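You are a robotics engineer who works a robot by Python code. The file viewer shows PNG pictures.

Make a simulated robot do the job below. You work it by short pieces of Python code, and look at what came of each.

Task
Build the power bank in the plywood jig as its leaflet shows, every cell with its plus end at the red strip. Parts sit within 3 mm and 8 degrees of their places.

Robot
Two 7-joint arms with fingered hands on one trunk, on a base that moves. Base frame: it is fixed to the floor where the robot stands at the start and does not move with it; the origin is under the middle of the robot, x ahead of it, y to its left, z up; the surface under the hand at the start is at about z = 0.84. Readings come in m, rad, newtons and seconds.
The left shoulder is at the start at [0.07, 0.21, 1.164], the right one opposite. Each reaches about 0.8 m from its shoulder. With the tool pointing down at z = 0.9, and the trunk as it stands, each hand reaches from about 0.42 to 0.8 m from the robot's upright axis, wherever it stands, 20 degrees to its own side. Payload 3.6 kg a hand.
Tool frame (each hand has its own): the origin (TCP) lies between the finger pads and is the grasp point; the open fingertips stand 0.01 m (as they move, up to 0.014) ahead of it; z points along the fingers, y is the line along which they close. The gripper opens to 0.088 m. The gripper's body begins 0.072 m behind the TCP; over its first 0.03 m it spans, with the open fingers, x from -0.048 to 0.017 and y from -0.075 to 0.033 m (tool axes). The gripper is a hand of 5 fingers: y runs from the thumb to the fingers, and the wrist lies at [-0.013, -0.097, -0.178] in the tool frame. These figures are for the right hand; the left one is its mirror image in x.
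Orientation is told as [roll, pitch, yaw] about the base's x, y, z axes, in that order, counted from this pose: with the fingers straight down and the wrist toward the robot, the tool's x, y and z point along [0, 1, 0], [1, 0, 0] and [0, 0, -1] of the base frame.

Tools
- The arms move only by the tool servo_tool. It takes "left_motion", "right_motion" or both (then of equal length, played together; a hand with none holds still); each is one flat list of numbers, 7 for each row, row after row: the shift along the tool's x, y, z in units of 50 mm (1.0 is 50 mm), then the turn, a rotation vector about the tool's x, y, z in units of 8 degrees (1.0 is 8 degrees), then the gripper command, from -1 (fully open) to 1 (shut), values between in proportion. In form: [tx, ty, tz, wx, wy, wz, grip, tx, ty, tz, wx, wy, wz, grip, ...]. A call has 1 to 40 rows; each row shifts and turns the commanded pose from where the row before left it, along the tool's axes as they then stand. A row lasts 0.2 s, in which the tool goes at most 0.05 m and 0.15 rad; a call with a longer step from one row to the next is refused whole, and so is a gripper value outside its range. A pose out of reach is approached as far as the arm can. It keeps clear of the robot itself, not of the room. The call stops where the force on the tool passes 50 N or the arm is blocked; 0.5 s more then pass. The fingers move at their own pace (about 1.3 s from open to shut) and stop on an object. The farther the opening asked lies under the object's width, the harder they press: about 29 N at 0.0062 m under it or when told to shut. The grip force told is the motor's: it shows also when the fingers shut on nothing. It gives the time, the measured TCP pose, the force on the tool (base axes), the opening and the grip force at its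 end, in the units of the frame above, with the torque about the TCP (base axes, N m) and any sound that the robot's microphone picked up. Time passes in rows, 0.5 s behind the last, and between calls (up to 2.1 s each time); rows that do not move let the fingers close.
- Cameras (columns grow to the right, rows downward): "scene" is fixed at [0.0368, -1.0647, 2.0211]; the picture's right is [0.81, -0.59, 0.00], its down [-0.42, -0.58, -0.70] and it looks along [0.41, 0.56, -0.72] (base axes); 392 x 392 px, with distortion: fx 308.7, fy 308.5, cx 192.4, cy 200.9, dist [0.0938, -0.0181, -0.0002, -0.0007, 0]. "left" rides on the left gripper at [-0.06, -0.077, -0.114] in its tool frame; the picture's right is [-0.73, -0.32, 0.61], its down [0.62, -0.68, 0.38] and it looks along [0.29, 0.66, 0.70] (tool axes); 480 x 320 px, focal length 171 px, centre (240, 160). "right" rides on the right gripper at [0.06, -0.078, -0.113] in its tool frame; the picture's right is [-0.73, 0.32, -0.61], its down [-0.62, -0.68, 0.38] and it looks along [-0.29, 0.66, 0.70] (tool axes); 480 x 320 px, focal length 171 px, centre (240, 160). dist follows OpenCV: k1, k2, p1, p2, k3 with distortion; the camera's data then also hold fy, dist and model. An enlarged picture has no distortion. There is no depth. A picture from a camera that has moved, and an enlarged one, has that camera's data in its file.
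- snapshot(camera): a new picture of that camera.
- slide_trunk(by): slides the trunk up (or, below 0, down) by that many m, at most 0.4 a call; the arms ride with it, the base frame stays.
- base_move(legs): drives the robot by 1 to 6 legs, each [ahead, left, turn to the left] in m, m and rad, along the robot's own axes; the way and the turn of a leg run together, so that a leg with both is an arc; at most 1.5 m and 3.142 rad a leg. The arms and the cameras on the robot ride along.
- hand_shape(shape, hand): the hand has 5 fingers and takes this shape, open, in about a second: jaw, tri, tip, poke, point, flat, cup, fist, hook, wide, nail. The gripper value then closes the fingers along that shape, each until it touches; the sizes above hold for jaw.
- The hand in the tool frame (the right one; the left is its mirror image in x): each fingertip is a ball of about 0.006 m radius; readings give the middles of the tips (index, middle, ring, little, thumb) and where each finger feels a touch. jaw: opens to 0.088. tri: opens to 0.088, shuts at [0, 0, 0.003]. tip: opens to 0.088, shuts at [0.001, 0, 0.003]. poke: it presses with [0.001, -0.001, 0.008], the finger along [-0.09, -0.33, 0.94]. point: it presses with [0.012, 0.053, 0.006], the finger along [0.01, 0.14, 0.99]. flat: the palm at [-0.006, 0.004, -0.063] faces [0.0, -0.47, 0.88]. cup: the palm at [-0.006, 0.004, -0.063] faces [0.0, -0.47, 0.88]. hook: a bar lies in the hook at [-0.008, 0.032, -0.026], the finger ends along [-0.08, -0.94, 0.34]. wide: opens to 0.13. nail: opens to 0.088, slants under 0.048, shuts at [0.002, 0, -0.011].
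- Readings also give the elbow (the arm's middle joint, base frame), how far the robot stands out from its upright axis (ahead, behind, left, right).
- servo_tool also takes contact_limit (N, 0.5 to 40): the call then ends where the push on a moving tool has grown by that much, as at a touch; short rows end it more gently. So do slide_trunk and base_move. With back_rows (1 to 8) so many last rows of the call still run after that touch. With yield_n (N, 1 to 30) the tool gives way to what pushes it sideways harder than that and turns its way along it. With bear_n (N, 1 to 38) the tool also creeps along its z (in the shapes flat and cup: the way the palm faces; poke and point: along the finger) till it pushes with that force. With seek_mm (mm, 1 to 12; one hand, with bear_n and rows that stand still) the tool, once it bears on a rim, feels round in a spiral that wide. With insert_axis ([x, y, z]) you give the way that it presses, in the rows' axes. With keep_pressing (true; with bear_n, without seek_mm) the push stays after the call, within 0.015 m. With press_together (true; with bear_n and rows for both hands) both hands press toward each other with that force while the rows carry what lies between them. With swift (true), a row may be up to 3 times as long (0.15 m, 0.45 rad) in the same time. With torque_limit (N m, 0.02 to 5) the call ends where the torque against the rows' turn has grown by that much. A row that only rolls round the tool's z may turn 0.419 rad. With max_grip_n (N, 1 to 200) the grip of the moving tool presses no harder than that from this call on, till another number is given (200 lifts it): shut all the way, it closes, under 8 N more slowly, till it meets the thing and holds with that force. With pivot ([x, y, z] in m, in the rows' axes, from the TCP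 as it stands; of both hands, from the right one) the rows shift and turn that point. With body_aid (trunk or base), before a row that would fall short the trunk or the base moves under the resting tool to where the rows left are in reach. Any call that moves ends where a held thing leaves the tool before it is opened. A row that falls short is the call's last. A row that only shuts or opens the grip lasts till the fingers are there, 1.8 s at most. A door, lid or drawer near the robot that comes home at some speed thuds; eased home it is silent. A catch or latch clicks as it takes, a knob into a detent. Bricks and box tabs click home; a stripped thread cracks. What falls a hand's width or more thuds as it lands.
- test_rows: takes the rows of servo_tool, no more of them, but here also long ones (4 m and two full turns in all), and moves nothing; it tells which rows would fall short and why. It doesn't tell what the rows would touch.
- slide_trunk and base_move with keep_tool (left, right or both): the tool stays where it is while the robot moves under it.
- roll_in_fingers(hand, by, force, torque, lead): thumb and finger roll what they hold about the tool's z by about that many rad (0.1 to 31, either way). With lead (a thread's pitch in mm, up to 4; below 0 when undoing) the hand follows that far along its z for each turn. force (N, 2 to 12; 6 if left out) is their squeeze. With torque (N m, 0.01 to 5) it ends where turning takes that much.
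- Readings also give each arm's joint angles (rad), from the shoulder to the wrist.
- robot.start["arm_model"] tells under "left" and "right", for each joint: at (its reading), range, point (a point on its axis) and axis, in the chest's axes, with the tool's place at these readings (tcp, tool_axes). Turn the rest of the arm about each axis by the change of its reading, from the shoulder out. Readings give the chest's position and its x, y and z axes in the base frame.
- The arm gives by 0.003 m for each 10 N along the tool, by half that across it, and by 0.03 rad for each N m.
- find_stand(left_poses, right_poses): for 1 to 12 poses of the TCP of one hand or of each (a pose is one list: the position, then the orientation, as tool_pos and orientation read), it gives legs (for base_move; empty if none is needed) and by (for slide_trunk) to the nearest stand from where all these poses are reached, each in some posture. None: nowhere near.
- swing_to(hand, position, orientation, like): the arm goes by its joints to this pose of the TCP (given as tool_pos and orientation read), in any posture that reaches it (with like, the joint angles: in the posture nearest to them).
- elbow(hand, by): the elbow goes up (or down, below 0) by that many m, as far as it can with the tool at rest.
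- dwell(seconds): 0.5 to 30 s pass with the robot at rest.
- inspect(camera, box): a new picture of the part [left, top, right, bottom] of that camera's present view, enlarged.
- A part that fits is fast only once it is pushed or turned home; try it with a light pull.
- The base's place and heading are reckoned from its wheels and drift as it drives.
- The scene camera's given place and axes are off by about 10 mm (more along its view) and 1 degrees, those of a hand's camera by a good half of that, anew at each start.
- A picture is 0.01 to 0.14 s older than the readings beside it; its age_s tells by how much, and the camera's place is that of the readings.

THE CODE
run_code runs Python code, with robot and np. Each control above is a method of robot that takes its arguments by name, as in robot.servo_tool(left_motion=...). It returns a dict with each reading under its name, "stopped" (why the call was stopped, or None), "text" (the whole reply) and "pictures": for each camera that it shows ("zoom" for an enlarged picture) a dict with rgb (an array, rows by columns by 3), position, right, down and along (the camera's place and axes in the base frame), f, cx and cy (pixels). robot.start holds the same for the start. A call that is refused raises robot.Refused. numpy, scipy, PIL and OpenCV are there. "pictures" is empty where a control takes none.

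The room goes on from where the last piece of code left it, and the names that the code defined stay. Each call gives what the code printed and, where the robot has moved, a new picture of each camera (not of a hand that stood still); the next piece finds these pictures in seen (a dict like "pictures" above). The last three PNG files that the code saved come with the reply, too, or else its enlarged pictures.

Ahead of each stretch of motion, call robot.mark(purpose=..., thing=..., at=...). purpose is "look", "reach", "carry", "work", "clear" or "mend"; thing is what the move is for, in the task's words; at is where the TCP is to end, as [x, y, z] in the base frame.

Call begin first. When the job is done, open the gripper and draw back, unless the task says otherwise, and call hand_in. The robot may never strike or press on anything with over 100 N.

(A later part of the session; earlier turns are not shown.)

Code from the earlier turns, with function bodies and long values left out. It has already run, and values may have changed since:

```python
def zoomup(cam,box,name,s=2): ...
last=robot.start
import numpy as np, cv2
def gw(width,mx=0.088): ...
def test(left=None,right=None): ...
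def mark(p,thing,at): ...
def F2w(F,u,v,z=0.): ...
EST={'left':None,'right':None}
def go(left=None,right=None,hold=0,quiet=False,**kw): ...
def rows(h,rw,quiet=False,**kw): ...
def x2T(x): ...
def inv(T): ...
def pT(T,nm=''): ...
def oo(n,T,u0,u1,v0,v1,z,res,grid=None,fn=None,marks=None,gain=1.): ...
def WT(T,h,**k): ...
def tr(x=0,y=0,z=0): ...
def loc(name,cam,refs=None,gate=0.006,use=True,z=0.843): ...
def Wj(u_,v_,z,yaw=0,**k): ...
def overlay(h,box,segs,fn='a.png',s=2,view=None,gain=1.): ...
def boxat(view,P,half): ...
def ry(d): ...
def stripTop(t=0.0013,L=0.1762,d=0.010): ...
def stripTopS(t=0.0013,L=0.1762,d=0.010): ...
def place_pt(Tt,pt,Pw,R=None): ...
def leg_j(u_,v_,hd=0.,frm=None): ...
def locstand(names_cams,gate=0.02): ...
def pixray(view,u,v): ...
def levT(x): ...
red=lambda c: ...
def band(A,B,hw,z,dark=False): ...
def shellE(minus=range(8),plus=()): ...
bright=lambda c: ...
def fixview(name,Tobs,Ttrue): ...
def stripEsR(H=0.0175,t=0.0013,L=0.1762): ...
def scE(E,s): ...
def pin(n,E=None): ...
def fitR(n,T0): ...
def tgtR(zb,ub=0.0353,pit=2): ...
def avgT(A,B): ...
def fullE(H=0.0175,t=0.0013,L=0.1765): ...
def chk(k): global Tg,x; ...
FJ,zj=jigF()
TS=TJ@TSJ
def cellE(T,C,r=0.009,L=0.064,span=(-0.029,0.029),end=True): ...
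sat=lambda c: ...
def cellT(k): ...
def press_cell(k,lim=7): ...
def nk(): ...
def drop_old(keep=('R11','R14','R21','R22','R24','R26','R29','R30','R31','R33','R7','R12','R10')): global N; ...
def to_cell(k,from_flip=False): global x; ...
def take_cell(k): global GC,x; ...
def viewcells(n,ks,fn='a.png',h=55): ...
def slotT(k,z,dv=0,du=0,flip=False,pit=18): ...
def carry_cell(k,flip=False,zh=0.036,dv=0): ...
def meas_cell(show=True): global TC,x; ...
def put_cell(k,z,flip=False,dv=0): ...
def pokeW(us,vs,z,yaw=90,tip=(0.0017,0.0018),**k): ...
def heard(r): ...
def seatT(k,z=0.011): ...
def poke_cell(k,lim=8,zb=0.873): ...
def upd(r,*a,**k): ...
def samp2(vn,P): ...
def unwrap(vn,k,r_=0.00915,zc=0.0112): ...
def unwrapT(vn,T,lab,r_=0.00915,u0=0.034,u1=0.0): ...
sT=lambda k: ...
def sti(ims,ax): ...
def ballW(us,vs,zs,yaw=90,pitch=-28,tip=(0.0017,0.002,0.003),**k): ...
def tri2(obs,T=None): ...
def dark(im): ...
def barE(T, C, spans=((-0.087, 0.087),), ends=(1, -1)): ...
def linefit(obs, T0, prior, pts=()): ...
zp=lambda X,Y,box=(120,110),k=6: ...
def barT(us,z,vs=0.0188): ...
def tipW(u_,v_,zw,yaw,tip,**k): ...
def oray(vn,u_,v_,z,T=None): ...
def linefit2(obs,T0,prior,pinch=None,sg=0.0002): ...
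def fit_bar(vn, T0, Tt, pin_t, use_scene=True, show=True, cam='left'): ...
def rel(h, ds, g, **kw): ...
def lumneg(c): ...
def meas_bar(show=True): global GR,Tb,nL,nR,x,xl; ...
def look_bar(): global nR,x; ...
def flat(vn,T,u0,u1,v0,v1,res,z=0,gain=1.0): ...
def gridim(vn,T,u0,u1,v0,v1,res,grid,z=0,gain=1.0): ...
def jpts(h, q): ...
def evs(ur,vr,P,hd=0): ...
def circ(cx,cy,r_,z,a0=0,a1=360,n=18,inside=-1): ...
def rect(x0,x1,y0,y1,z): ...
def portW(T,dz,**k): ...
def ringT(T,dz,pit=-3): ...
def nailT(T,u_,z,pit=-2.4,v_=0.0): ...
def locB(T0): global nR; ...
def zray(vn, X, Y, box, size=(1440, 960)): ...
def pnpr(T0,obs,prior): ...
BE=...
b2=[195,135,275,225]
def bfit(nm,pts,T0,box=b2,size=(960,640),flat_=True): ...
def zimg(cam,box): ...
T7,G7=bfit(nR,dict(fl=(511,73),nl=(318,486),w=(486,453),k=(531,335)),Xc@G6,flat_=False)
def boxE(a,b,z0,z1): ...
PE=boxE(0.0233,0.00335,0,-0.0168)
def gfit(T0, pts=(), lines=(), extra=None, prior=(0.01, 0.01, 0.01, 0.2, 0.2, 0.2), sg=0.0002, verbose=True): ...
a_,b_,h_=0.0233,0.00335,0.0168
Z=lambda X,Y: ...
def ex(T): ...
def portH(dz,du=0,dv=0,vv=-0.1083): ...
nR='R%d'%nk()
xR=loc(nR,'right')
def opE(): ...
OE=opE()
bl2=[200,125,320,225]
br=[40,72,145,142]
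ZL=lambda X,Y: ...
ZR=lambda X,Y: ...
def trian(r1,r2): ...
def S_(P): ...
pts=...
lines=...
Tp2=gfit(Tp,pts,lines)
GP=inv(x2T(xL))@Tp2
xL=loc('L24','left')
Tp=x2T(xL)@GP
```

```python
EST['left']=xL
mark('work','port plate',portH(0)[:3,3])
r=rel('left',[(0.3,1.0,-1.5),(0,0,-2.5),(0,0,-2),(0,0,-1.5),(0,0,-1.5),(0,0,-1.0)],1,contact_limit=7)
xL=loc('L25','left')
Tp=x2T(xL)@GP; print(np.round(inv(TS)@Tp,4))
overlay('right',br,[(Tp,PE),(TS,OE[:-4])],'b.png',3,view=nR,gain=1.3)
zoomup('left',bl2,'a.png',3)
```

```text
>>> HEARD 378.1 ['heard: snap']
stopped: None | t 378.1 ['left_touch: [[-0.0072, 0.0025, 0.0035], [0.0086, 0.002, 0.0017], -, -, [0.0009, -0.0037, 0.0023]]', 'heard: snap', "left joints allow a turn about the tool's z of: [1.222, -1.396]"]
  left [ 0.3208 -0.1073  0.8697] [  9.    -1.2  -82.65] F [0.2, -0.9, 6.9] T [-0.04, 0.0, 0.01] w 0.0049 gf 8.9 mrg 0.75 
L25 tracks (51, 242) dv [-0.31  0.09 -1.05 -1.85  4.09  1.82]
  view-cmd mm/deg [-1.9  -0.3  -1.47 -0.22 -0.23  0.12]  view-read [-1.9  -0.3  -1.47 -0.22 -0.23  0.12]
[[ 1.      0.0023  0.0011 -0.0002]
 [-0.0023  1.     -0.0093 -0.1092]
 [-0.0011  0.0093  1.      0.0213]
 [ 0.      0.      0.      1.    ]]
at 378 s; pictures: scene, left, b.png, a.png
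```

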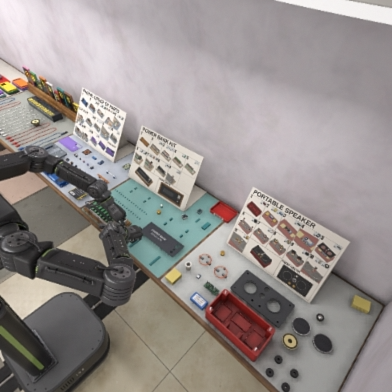

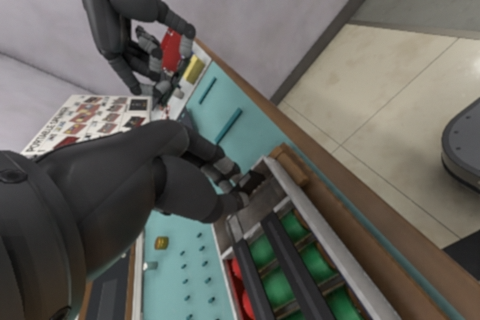

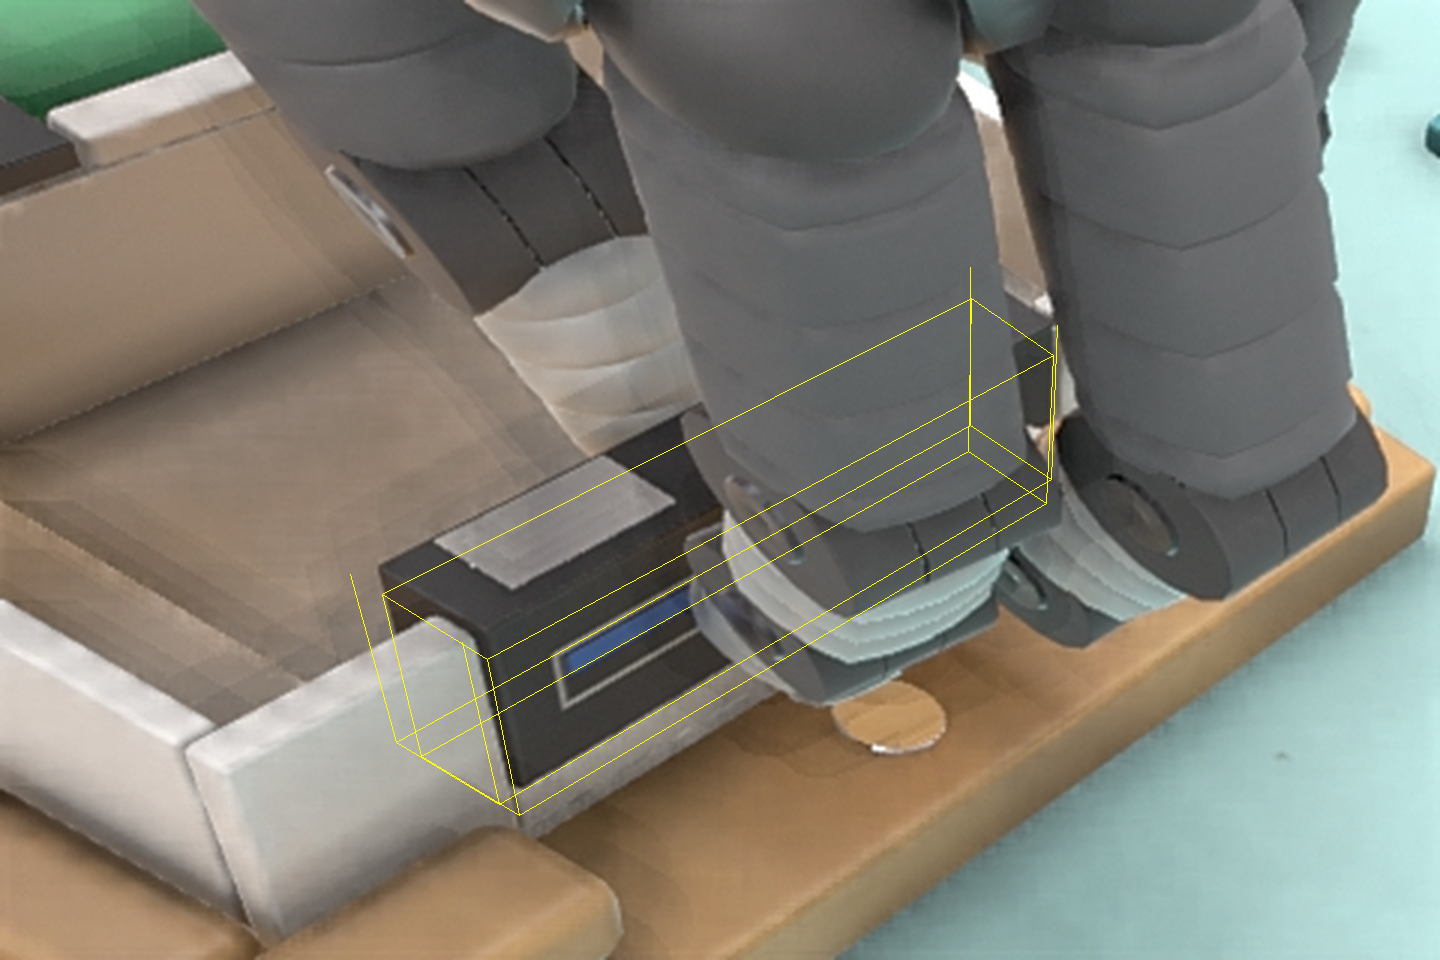

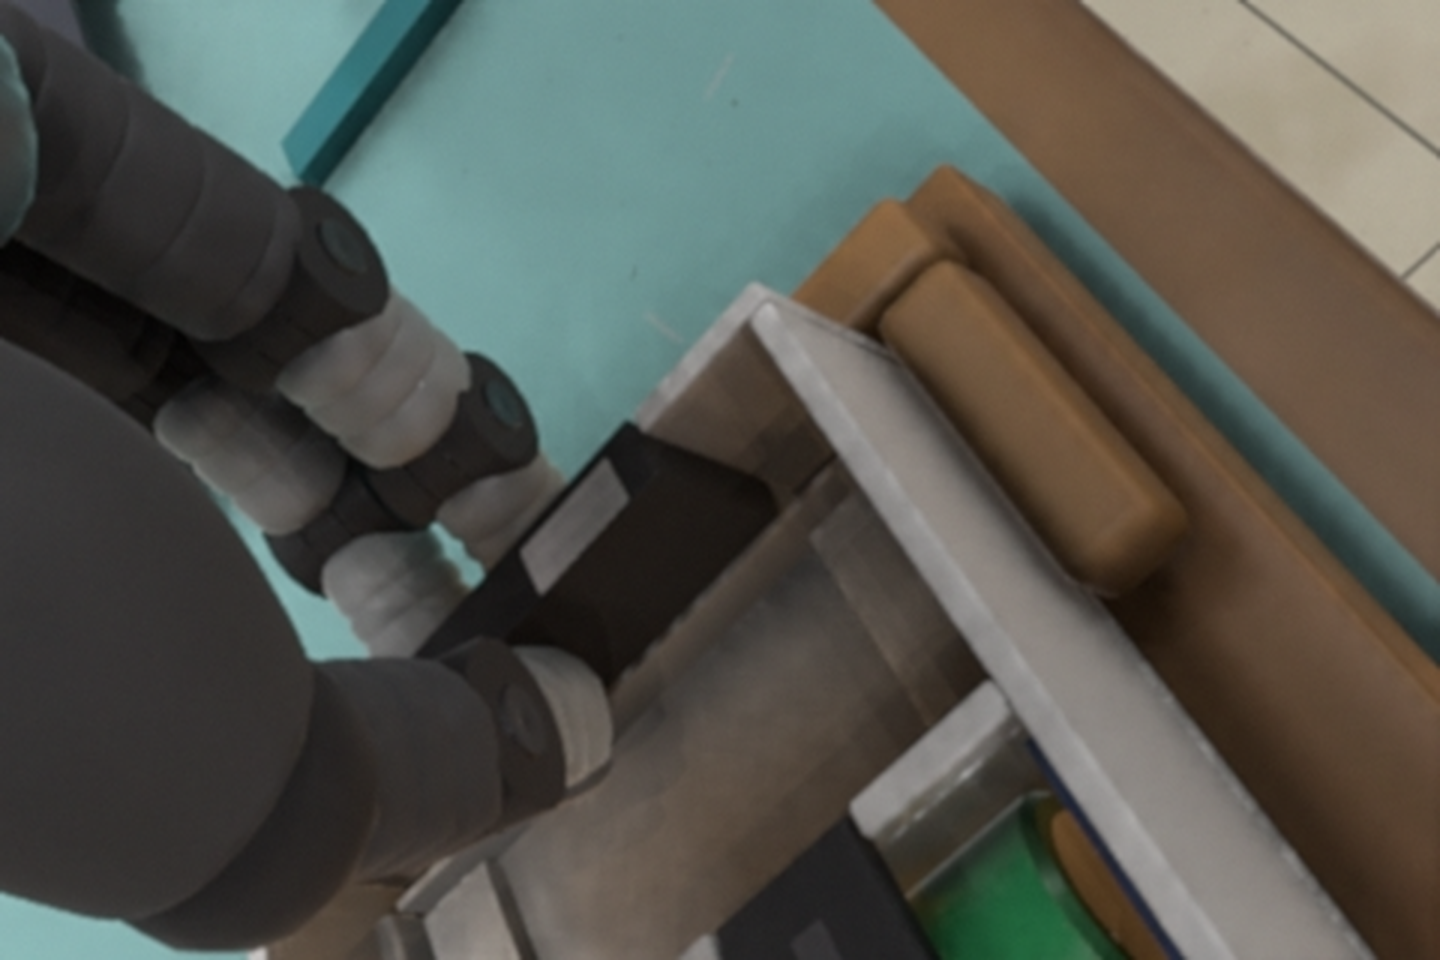

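```python
evs(-0.478,-0.004,[('right','b14',-0.013,-0.084,0.865,0,14,7.6),('right','b14h',-0.013,-0.084,0.885,0,14,7.6),('right','b0',-0.013,-0.084,0.86,0,0,0),('right','b5',0,-0.088,0.85,0,5,0)],0)
zoomup('right',b2,'z.png',2)
im=oo('R78',TS,-0.045,0.045,-0.118,-0.06,0.005,0.0001,grid=0.005,fn='a.png',gain=1.3)
```

```text
(-0.478, -0.004, 0) b14 0.35 | b14h 0.34 | b0 0.20 | b5 0.26
at 378 s; pictures: z.png, a.png
```

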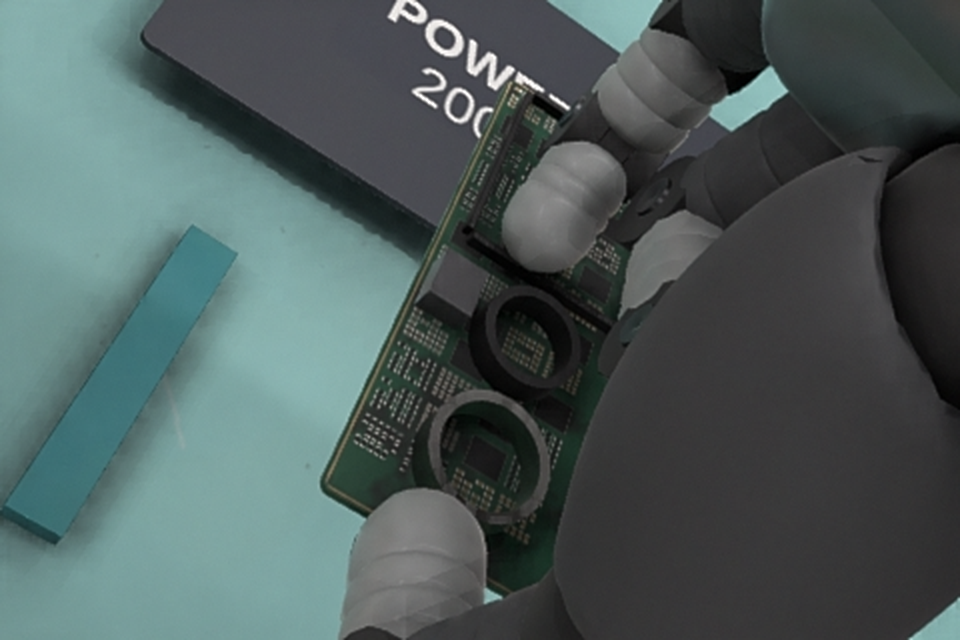

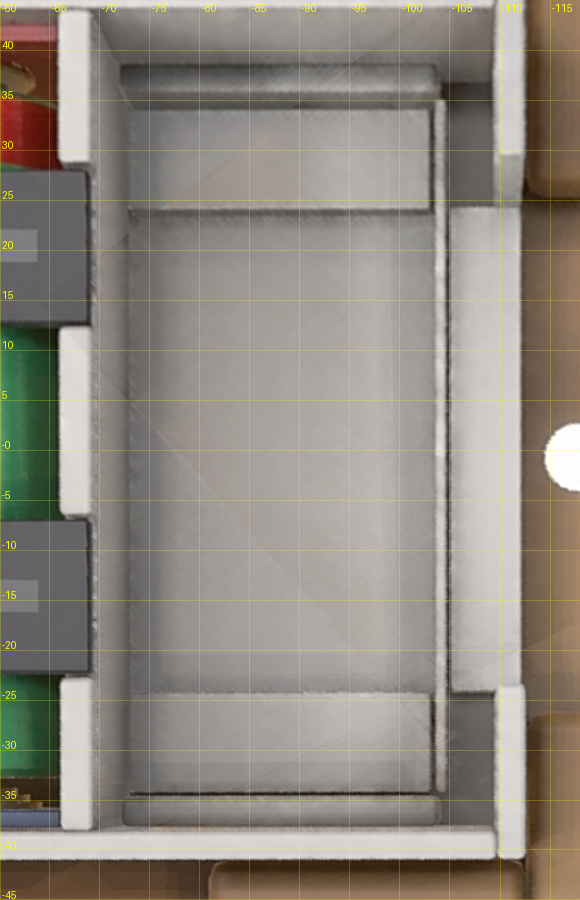

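```python
Xc=x2T(xR)
T8,G8=bfit(nR,dict(fl=(514,80),nl=(320,486),w=(488,458),k=(531,340)),Xc@G7,flat_=False)
print('roll',np.degrees(np.arcsin(G8[2,1])))
GB=G8.copy()
def boardT(dz=0,du=0,dv=0,ang=14.0):
    # far bottom edge at u=33.4, z=5.6 (shell frame)
    return TS@tr(0.0334+du,-0.0879+dv,0.0056+dz)@ry(ang)@tr(-0.0336,0,0.0016)
print(np.round(inv(TS)@boardT(),4))
pT(boardT(0.022)@inv(GB),'hand hover')
g1=gw(0.022)
mark('clear','port plate',F2w(FJ,0.02,0.08,0.935))
EST['left']=xL
r=rows('left',[[0,0,0,0,0,0,g1]],quiet=True)
r=rel('left',[(0,0,8),(0,2,18),(0,8,18)],g1)
```

```text
res mm [0.03 0.02 0.09 0.09]
hand in board [-13.5   4.6  -1.6]  board in hand [-4.4 13.5 -1.7] axes [[0.002, 0.995, 0.096], [1.0, -0.004, 0.022], [0.022, 0.096, -0.995]]
roll 5.512507371684429
[[ 0.9703  0.      0.2419  0.0012]
 [ 0.      1.     -0.     -0.0879]
 [-0.2419 -0.      0.9703  0.0153]
 [ 0.      0.      0.      1.    ]]
hand hover [301.7 -84.8 886.8] rpy [-166.85   -5.31   98.97]
stopped: None | t 381.8 ["left joints allow a turn about the tool's z of: [1.396, -1.396]"]
  left [ 0.3185 -0.0964  0.9115] [  8.88  -1.2  -82.48] F [-0.2, -0.4, 0.4] T [-0.01, 0.0, -0.03] w 0.0225 gf 0.0 mrg 0.75
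at 382 s; pictures: scene, left
```

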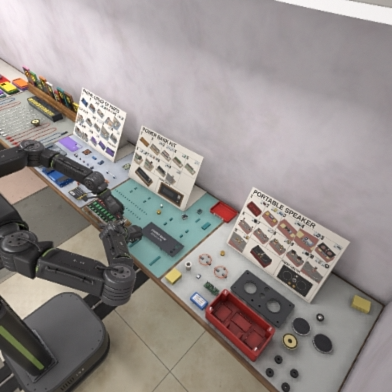

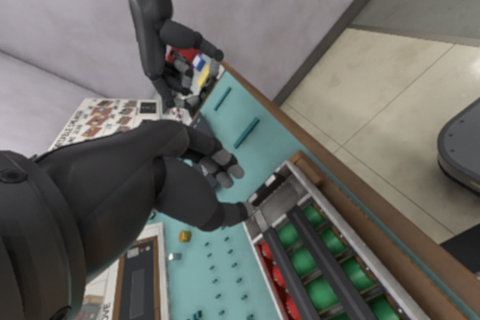

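```python
mark('carry','green board',(boardT()@inv(GB))[:3,3])
Lw=[Wj(0.02,0.08,0.935,-95,roll=5,g=g1,v=0.035)]
Rw=[WT(boardT(0.036,0,-0.025)@inv(GB),'right',g=1,v=0.03,b=0.02),WT(boardT(0.022)@inv(GB),'right',g=1,v=0.015,b=0.01)]
t_=test(left=Lw,right=Rw)
r=go(left=Lw,right=Rw,hold=1)
xL=loc('L26','left'); nR='R%d'%nk(); xR=loc(nR,'right'); print(nR)
Tb=x2T(xR)@GB; print(np.round(inv(TS)@Tb,4))
PK=rect(-0.0345,0.0345,-0.1035,-0.0723,0.005)+rect(-0.0375,0.0375,-0.1095,-0.0723,0.023)
b3=[185,125,305,255]
overlay('right',b3,[(Tb,BE),(TS,PK)],'b.png',3,view=nR,gain=1.3)
bl3=boxat('L26',(TS@np.array([0,-0.088,0.03,1]))[:3],45); print(bl3)
overlay('left',bl3,[(Tb,BE),(TS,PK)],'a.png',3,view='L26',gain=1.5)
```

```text
rows 9 every row is in reach
left fingertips at the last pose, as now bent (base frame): [[0.297, 0.075, 0.93], [0.311, 0.077, 0.931], [0.318, 0.101, 0.981], [0.326, 0.103, 0.988], [0.3, 0.11, 0.932]]
right fingertips at the last pose, as now bent (base frame): [[0.332, -0.068, 0.889], [0.319, -0.083, 0.931], [0.322, -0.097, 0.934], [0.324, -0.107, 0.939], [0.289, -0.078, 0.9]]
stopped: None | t 384.7 ['right_touch: [[-0.0036, 0.0181, -0.0047], -, -, -, [-0.0029, -0.0197, -0.0044]]', "left joints allow a turn about the tool's z of: [1.571, -3.491]", "right joints allow a turn about the tool's z of: [1.745, -0.873]"]
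  left [0.303  0.0818 0.9344] [  5.39  -0.11 -84.71] F [0.0, 0.0, -0.1] T [-0.05, 0.0, 0.03] w 0.0225 gf 0.0 mrg 0.53 
  right [ 0.3044 -0.0832  0.8837] [ 5.33 12.89  9.83] F [0.2, 0.4, 0.7] T [-0.01, -0.01, 0.01] w 0.0315 gf 5.0 mrg 0.20 
  err mm/deg left [-0.76  0.28 -0.6   0.39 -0.11 -0.18]
  err mm/deg right [ 2.66  1.6  -3.08 -0.12 -0.2  -0.38]
L26 tracks (49, 195) dv [-0.45 -0.08 -0.03 -0.78  0.47 -0.56]
  view-cmd mm/deg [-0.83  0.4  -0.72  0.34 -0.2  -0.26]  view-read [-0.06  0.12 -0.12 -0.05 -0.09 -0.08]
R100 tracks (113, 421) dv [ 0.58 -1.17  0.22 -0.2  -0.9   1.56]
  view-cmd mm/deg [ 2.49  0.23 -3.54 -0.06 -0.23 -0.3 ]  view-read [-0.17 -1.36 -0.46  0.06 -0.03  0.08]
R100
[[ 0.9712  0.005   0.2381  0.0037]
 [-0.0051  1.     -0.0002 -0.0882]
 [-0.2381 -0.001   0.9712  0.0338]
 [ 0.      0.      0.      1.    ]]
[np.float64(162.06809950305438), np.float64(72.6449170388301), np.float64(297.0680995030544), np.float64(162.6449170388301)]
at 385 s; pictures: scene, right, left, b.png, a.png
```

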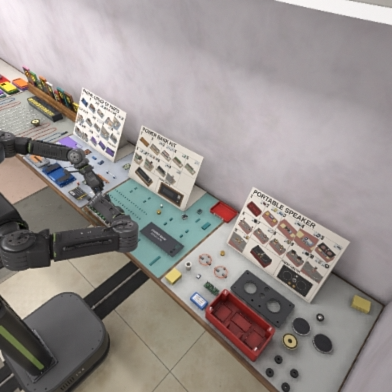

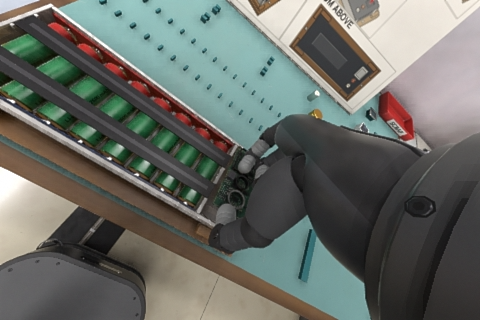

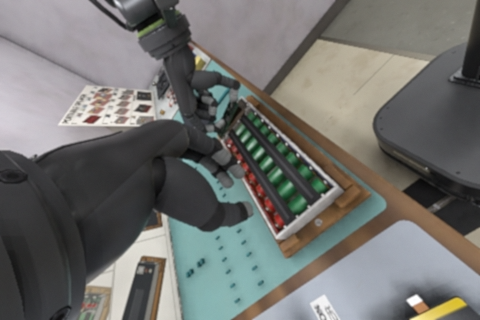

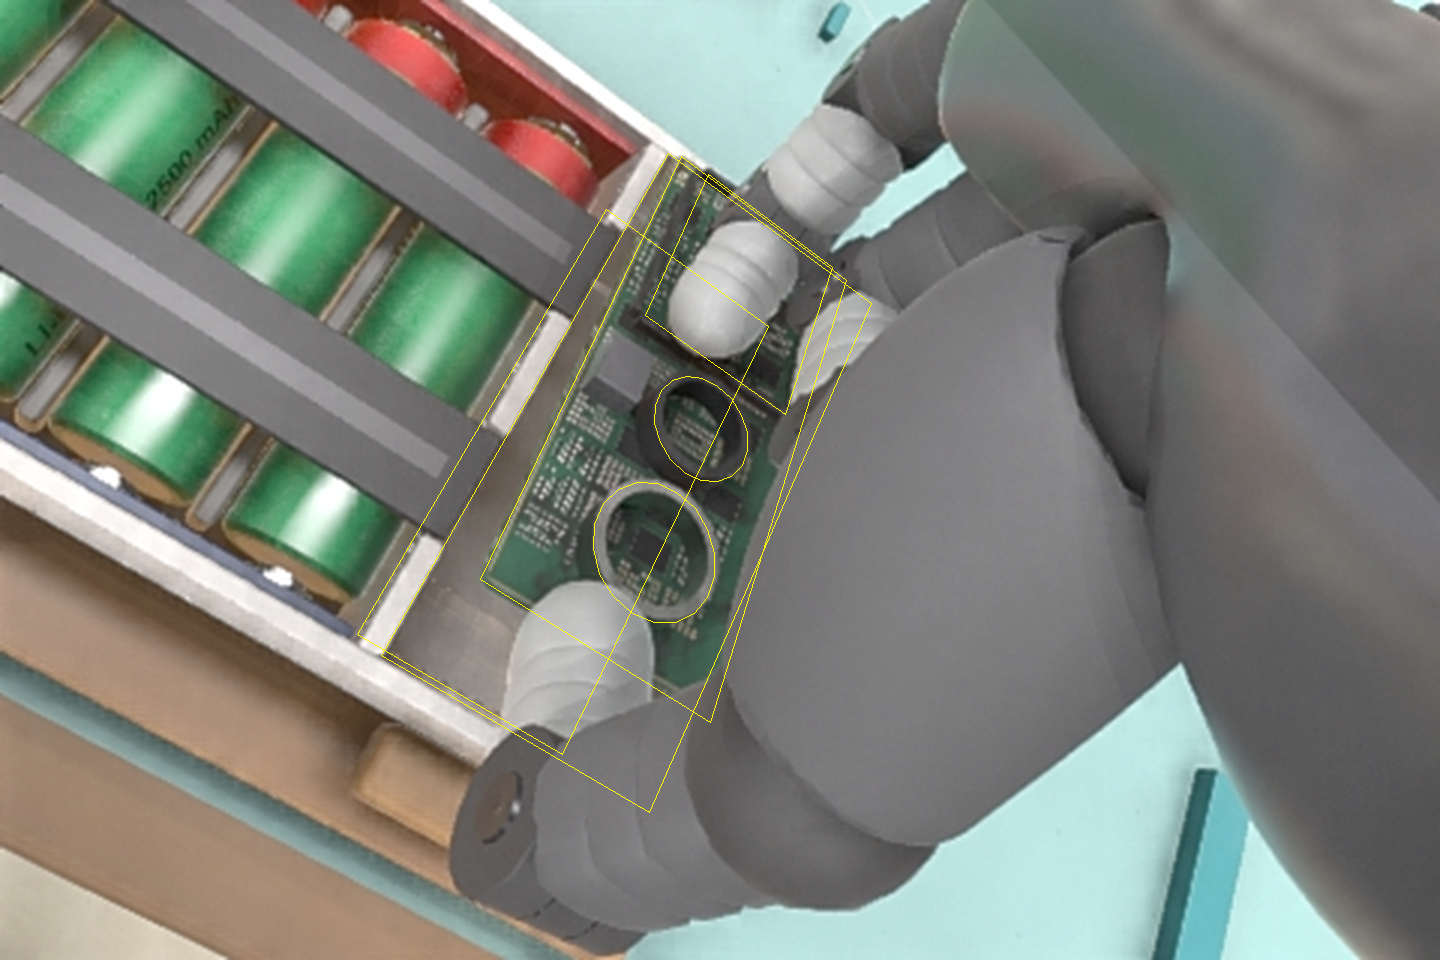

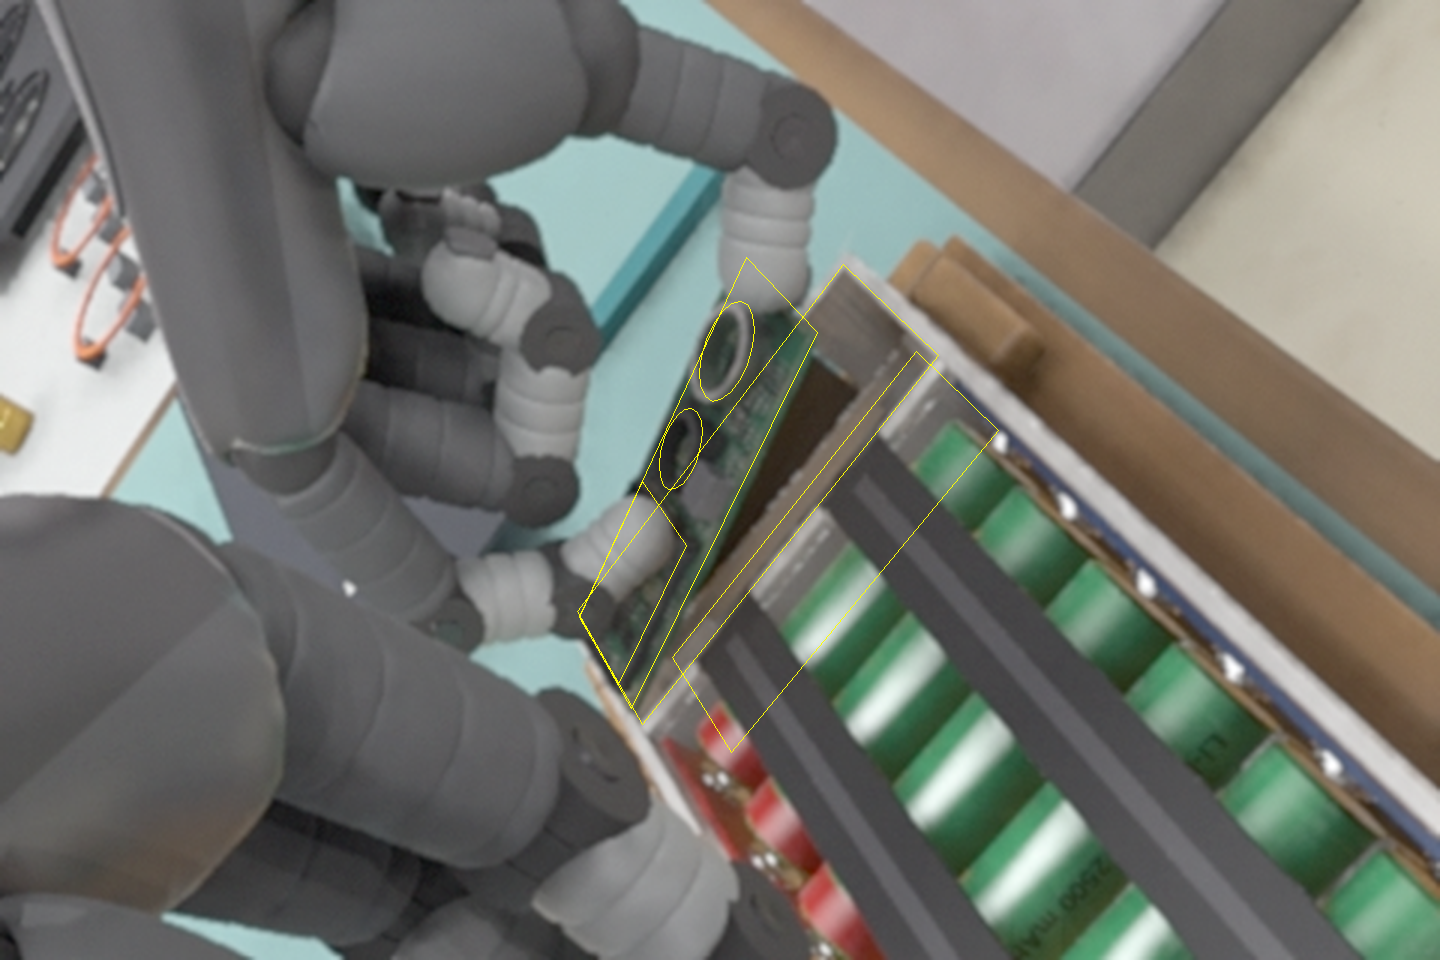

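```python
Ti=inv(TS)
def onv(ray,v):
    C=(Ti@np.r_[ray[0],1])[:3]; d=Ti[:3,:3]@ray[1]; return (C+d*(v-C[1])/d[1])*1000
ZL=lambda X,Y:zray('L26',X,Y,bl3)
for n_,p_ in dict(pip=(450,625),pipLow=(465,652),mid_low=(520,640),dip=(585,608),dipLow=(590,640),tip=(640,530),thumbtip=(765,280),thumbIP=(790,130),thumbLow=(810,285),thumbBack=(812,200),ipback=(835,140)).items():
    print(n_,np.round(onv(ZL(*p_),-0.0835),1))
X=Ti@x2T(xR)
for t in last['right_fingertips']: print(np.round((X@np.r_[t,1])[:3]*1000,1))
for t in last['right_touch']:
    if t: print('touch',np.round((X@np.r_[t,1])[:3]*1000,1))
zoomup('left',[195,88,255,142],'z.png',3)
```

```text
pip [ 42.1 -83.5  55.6]
pipLow [ 44.9 -83.5  50.7]
mid_low [ 38.7 -83.5  44.1]
dip [ 28.6 -83.5  38.1]
dipLow [ 33.  -83.5  33.7]
tip [ 12.9 -83.5  38.9]
thumbtip [-29.3 -83.5  47.9]
thumbIP [-47.6 -83.5  59.1]
thumbLow [-32.8 -83.5  41.4]
thumbBack [-42.3 -83.5  49.7]
ipback [-50.7 -83.5  52.5]
[ 12.2 -83.2  40.5]
[ -2.7 -95.9  81.8]
[  -2.5 -109.1   86.1]
[  -3.1 -119.4   90.2]
[-31.1 -83.6  51.4]
touch [  8.8 -87.7  35.8]
touch [-28.1 -86.6  43.8]
at 385 s; pictures: z.png
```

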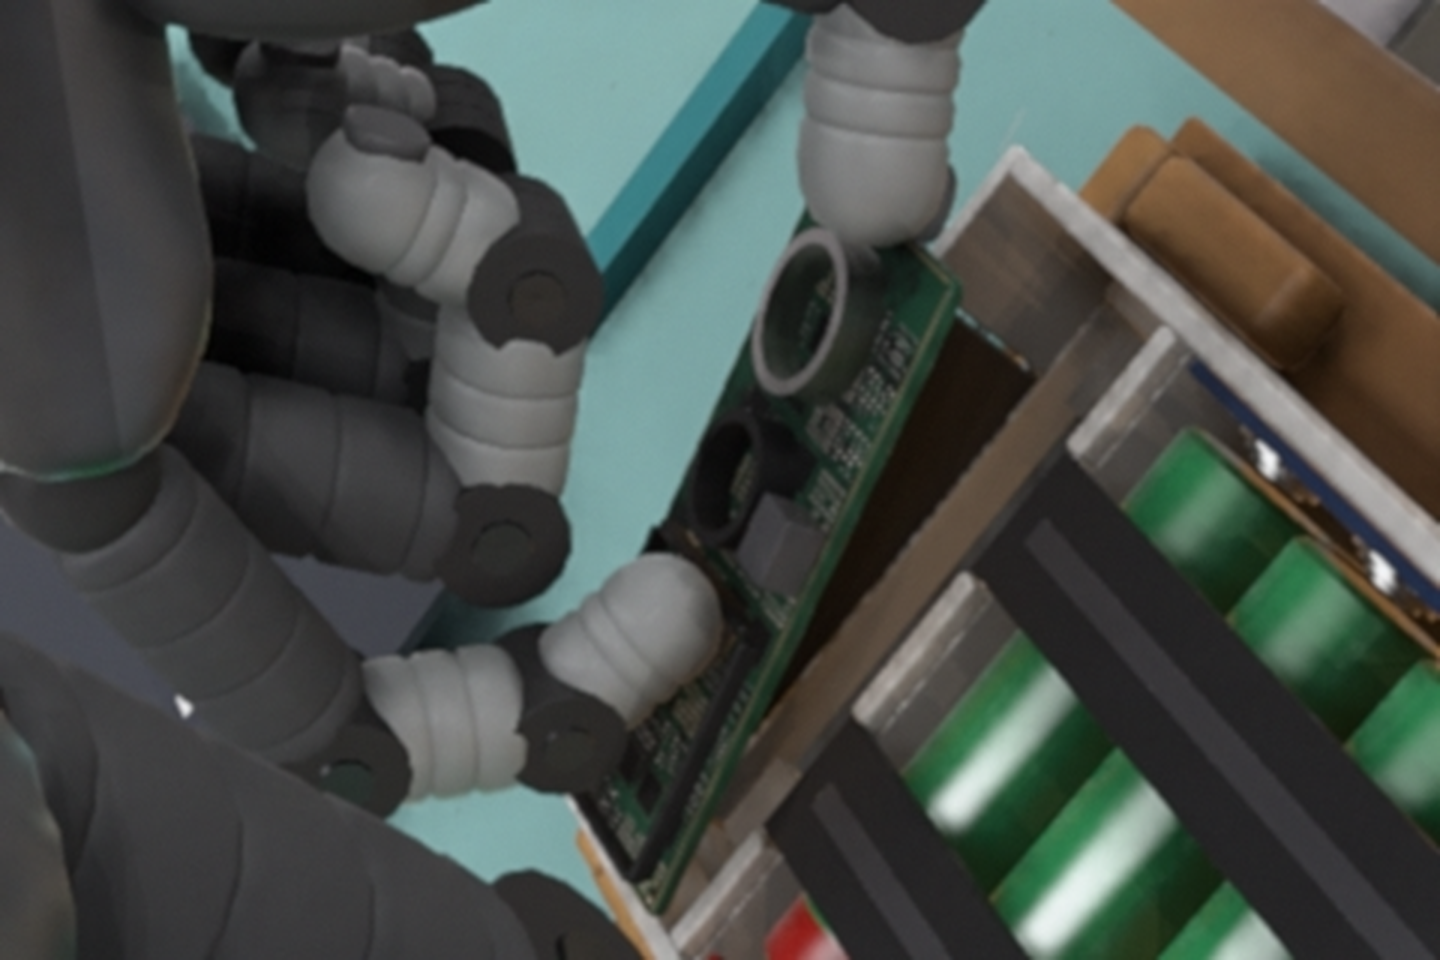

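```python
EST['right']=xR
r=rel('right',[(-2.0,0.3,-0.5),(-1.0,0,-3.5),(0,0,-5),(0,0,-4.5),(0,0,-2.5)],1,contact_limit=2.5)
nR='R%d'%nk(); xR=loc(nR,'right'); print(nR)
Tb=x2T(xR)@GB; print(np.round(inv(TS)@Tb,4))
for p_ in [(0.0336,0.0149,-0.0016),(0.0336,-0.0149,-0.0016),(-0.0336,0.0149,-0.0016),(-0.0336,-0.0149,-0.0016)]: print(S_((Tb@np.r_[p_,1])[:3]))
overlay('right',b3,[(Tb,BE),(TS,PK)],'b.png',3,view=nR,gain=1.3)
overlay('left',[195,88,255,142],[(Tb,BE),(TS,PK)],'a.png',3,view='L26',gain=1.5)
```

```text
stopped: None | t 386.1 ['right_touch: [[-0.0027, 0.0187, -0.0052], -, -, -, [-0.0032, -0.0202, -0.0039]]', "right joints allow a turn about the tool's z of: [1.745, -0.698]"]
  right [ 0.3028 -0.0855  0.8679] [ 5.33 12.89  9.83] F [-0.5, -0.4, 0.1] T [0.01, 0.04, -0.01] w 0.0315 gf 5.0 mrg 0.22 
R101 tracks (174, 545) dv [ 0.32 -1.27 -0.29 -1.11  3.9   0.11]
  view-cmd mm/deg [-0.91 -0.94  0.61 -0.08  0.29 -0.  ]  view-read [-0.91 -0.94  0.61 -0.08  0.29 -0.  ]
R101
[[ 0.9699  0.006   0.2435  0.0012]
 [-0.0066  1.      0.0018 -0.0897]
 [-0.2435 -0.0033  0.9699  0.019 ]
 [ 0.      0.      0.      1.    ]]
[ 33.49 -75.     9.23]
[  33.31 -104.8     9.33]
[-31.69 -74.56  25.59]
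[ -31.86 -104.36   25.69]
at 386 s; pictures: scene, right, b.png, a.png
```

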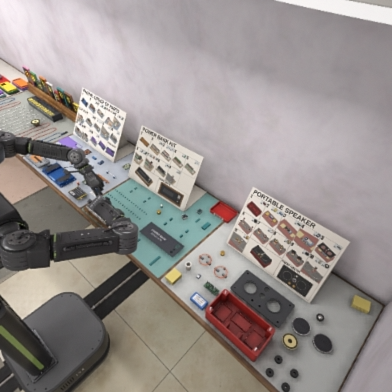

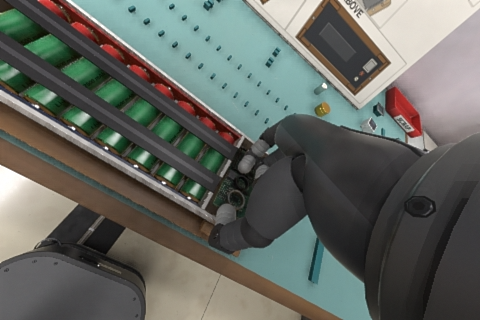

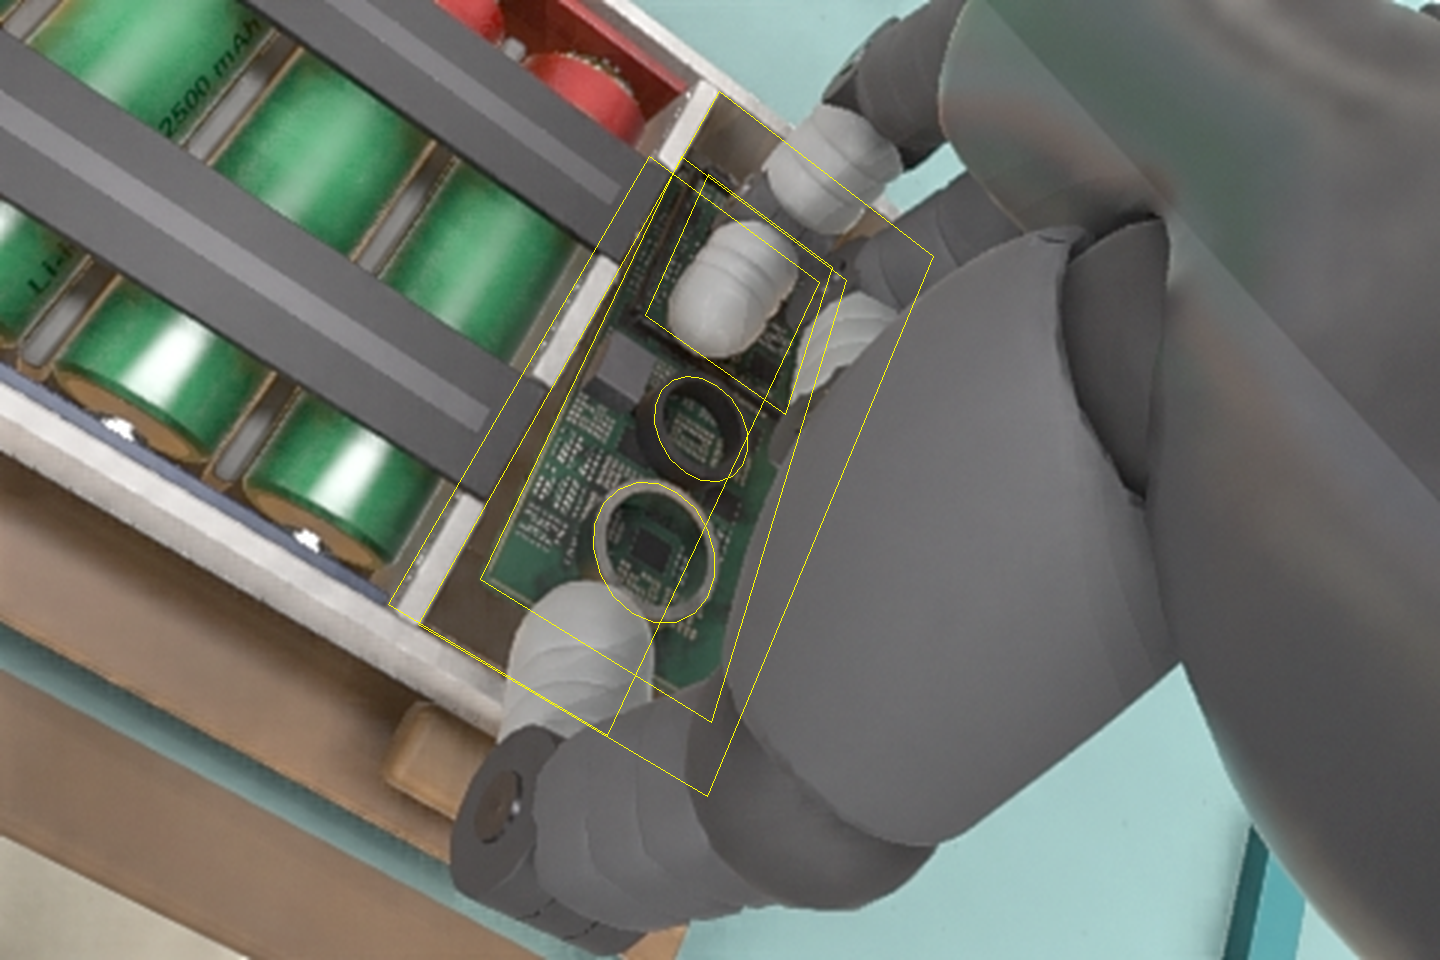

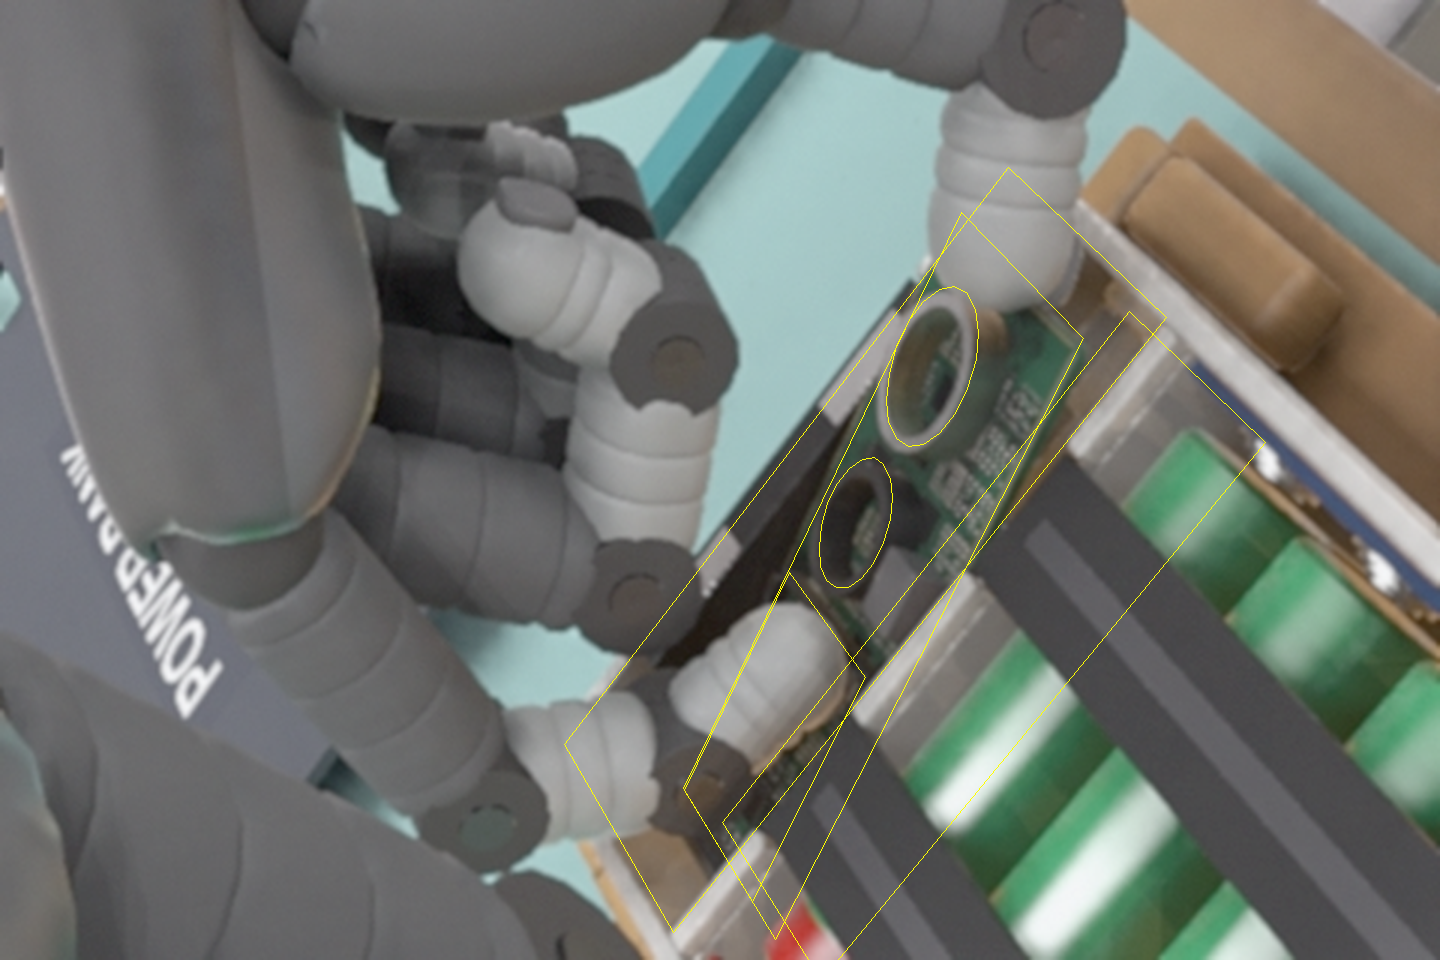

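```python
EST['right']=xR
r=rel('right',[(0,1.9,0),(0,0,-1.2),(0,0,-1.2),(0,0,-0.8)],1,contact_limit=2)
nR='R%d'%nk(); xR=loc(nR,'right'); print(nR)
Tb=x2T(xR)@GB; print(np.round(inv(TS)@Tb,4))
for p_ in [(0.0336,0.0149,-0.0016),(0.0336,-0.0149,-0.0016),(-0.0336,0.0149,-0.0016),(-0.0336,-0.0149,-0.0016)]: print(S_((Tb@np.r_[p_,1])[:3]))
overlay('right',b2,[(Tb,BE),(TS,PK)],'b.png',3,view=nR,gain=1.5)
overlay('left',[195,88,255,142],[(Tb,BE),(TS,PK)],'a.png',3,view='L26',gain=1.5)
```

```text
stopped: stopped in row 4 (right hand): the force on the tool changed by as much as was asked; the commanded pose now lies on the row's line, as far along as the tool got | t 387.7 ['right_touch: [[-0.0014, 0.0172, -0.0051], -, -, -, [-0.0029, -0.0205, -0.0043]]', "right joints allow a turn about the tool's z of: [1.745, -0.698]", "stopped in row 4 (right hand): the force on the tool changed by as much as was asked; the commanded pose now lies on the row's line, as far along as the tool got"]
  right [ 0.3011 -0.0824  0.8692] [ 5.39 12.89  9.88] F [0.2, -1.1, 0.3] T [0.02, -0.01, 0.02] w 0.0312 gf 5.2 mrg 0.21 
R102 tracks (177, 710) dv [ 0.76 -0.22 -0.46 -1.08  2.83  1.49]
  view-cmd mm/deg [-0.75 -1.53 -0.65 -0.01  0.22  0.  ]  view-read [-0.75 -1.53 -0.65 -0.01  0.22  0.  ]
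R102
[[ 0.9702  0.0054  0.2422  0.0001]
 [-0.0055  1.     -0.0001 -0.0869]
 [-0.2422 -0.0012  0.9702  0.019 ]
 [ 0.      0.      0.      1.    ]]
[ 32.38 -72.2    9.33]
[  32.22 -102.      9.37]
[-32.81 -71.83  25.61]
[ -32.97 -101.63   25.65]
at 388 s; pictures: scene, b.png, a.png
```

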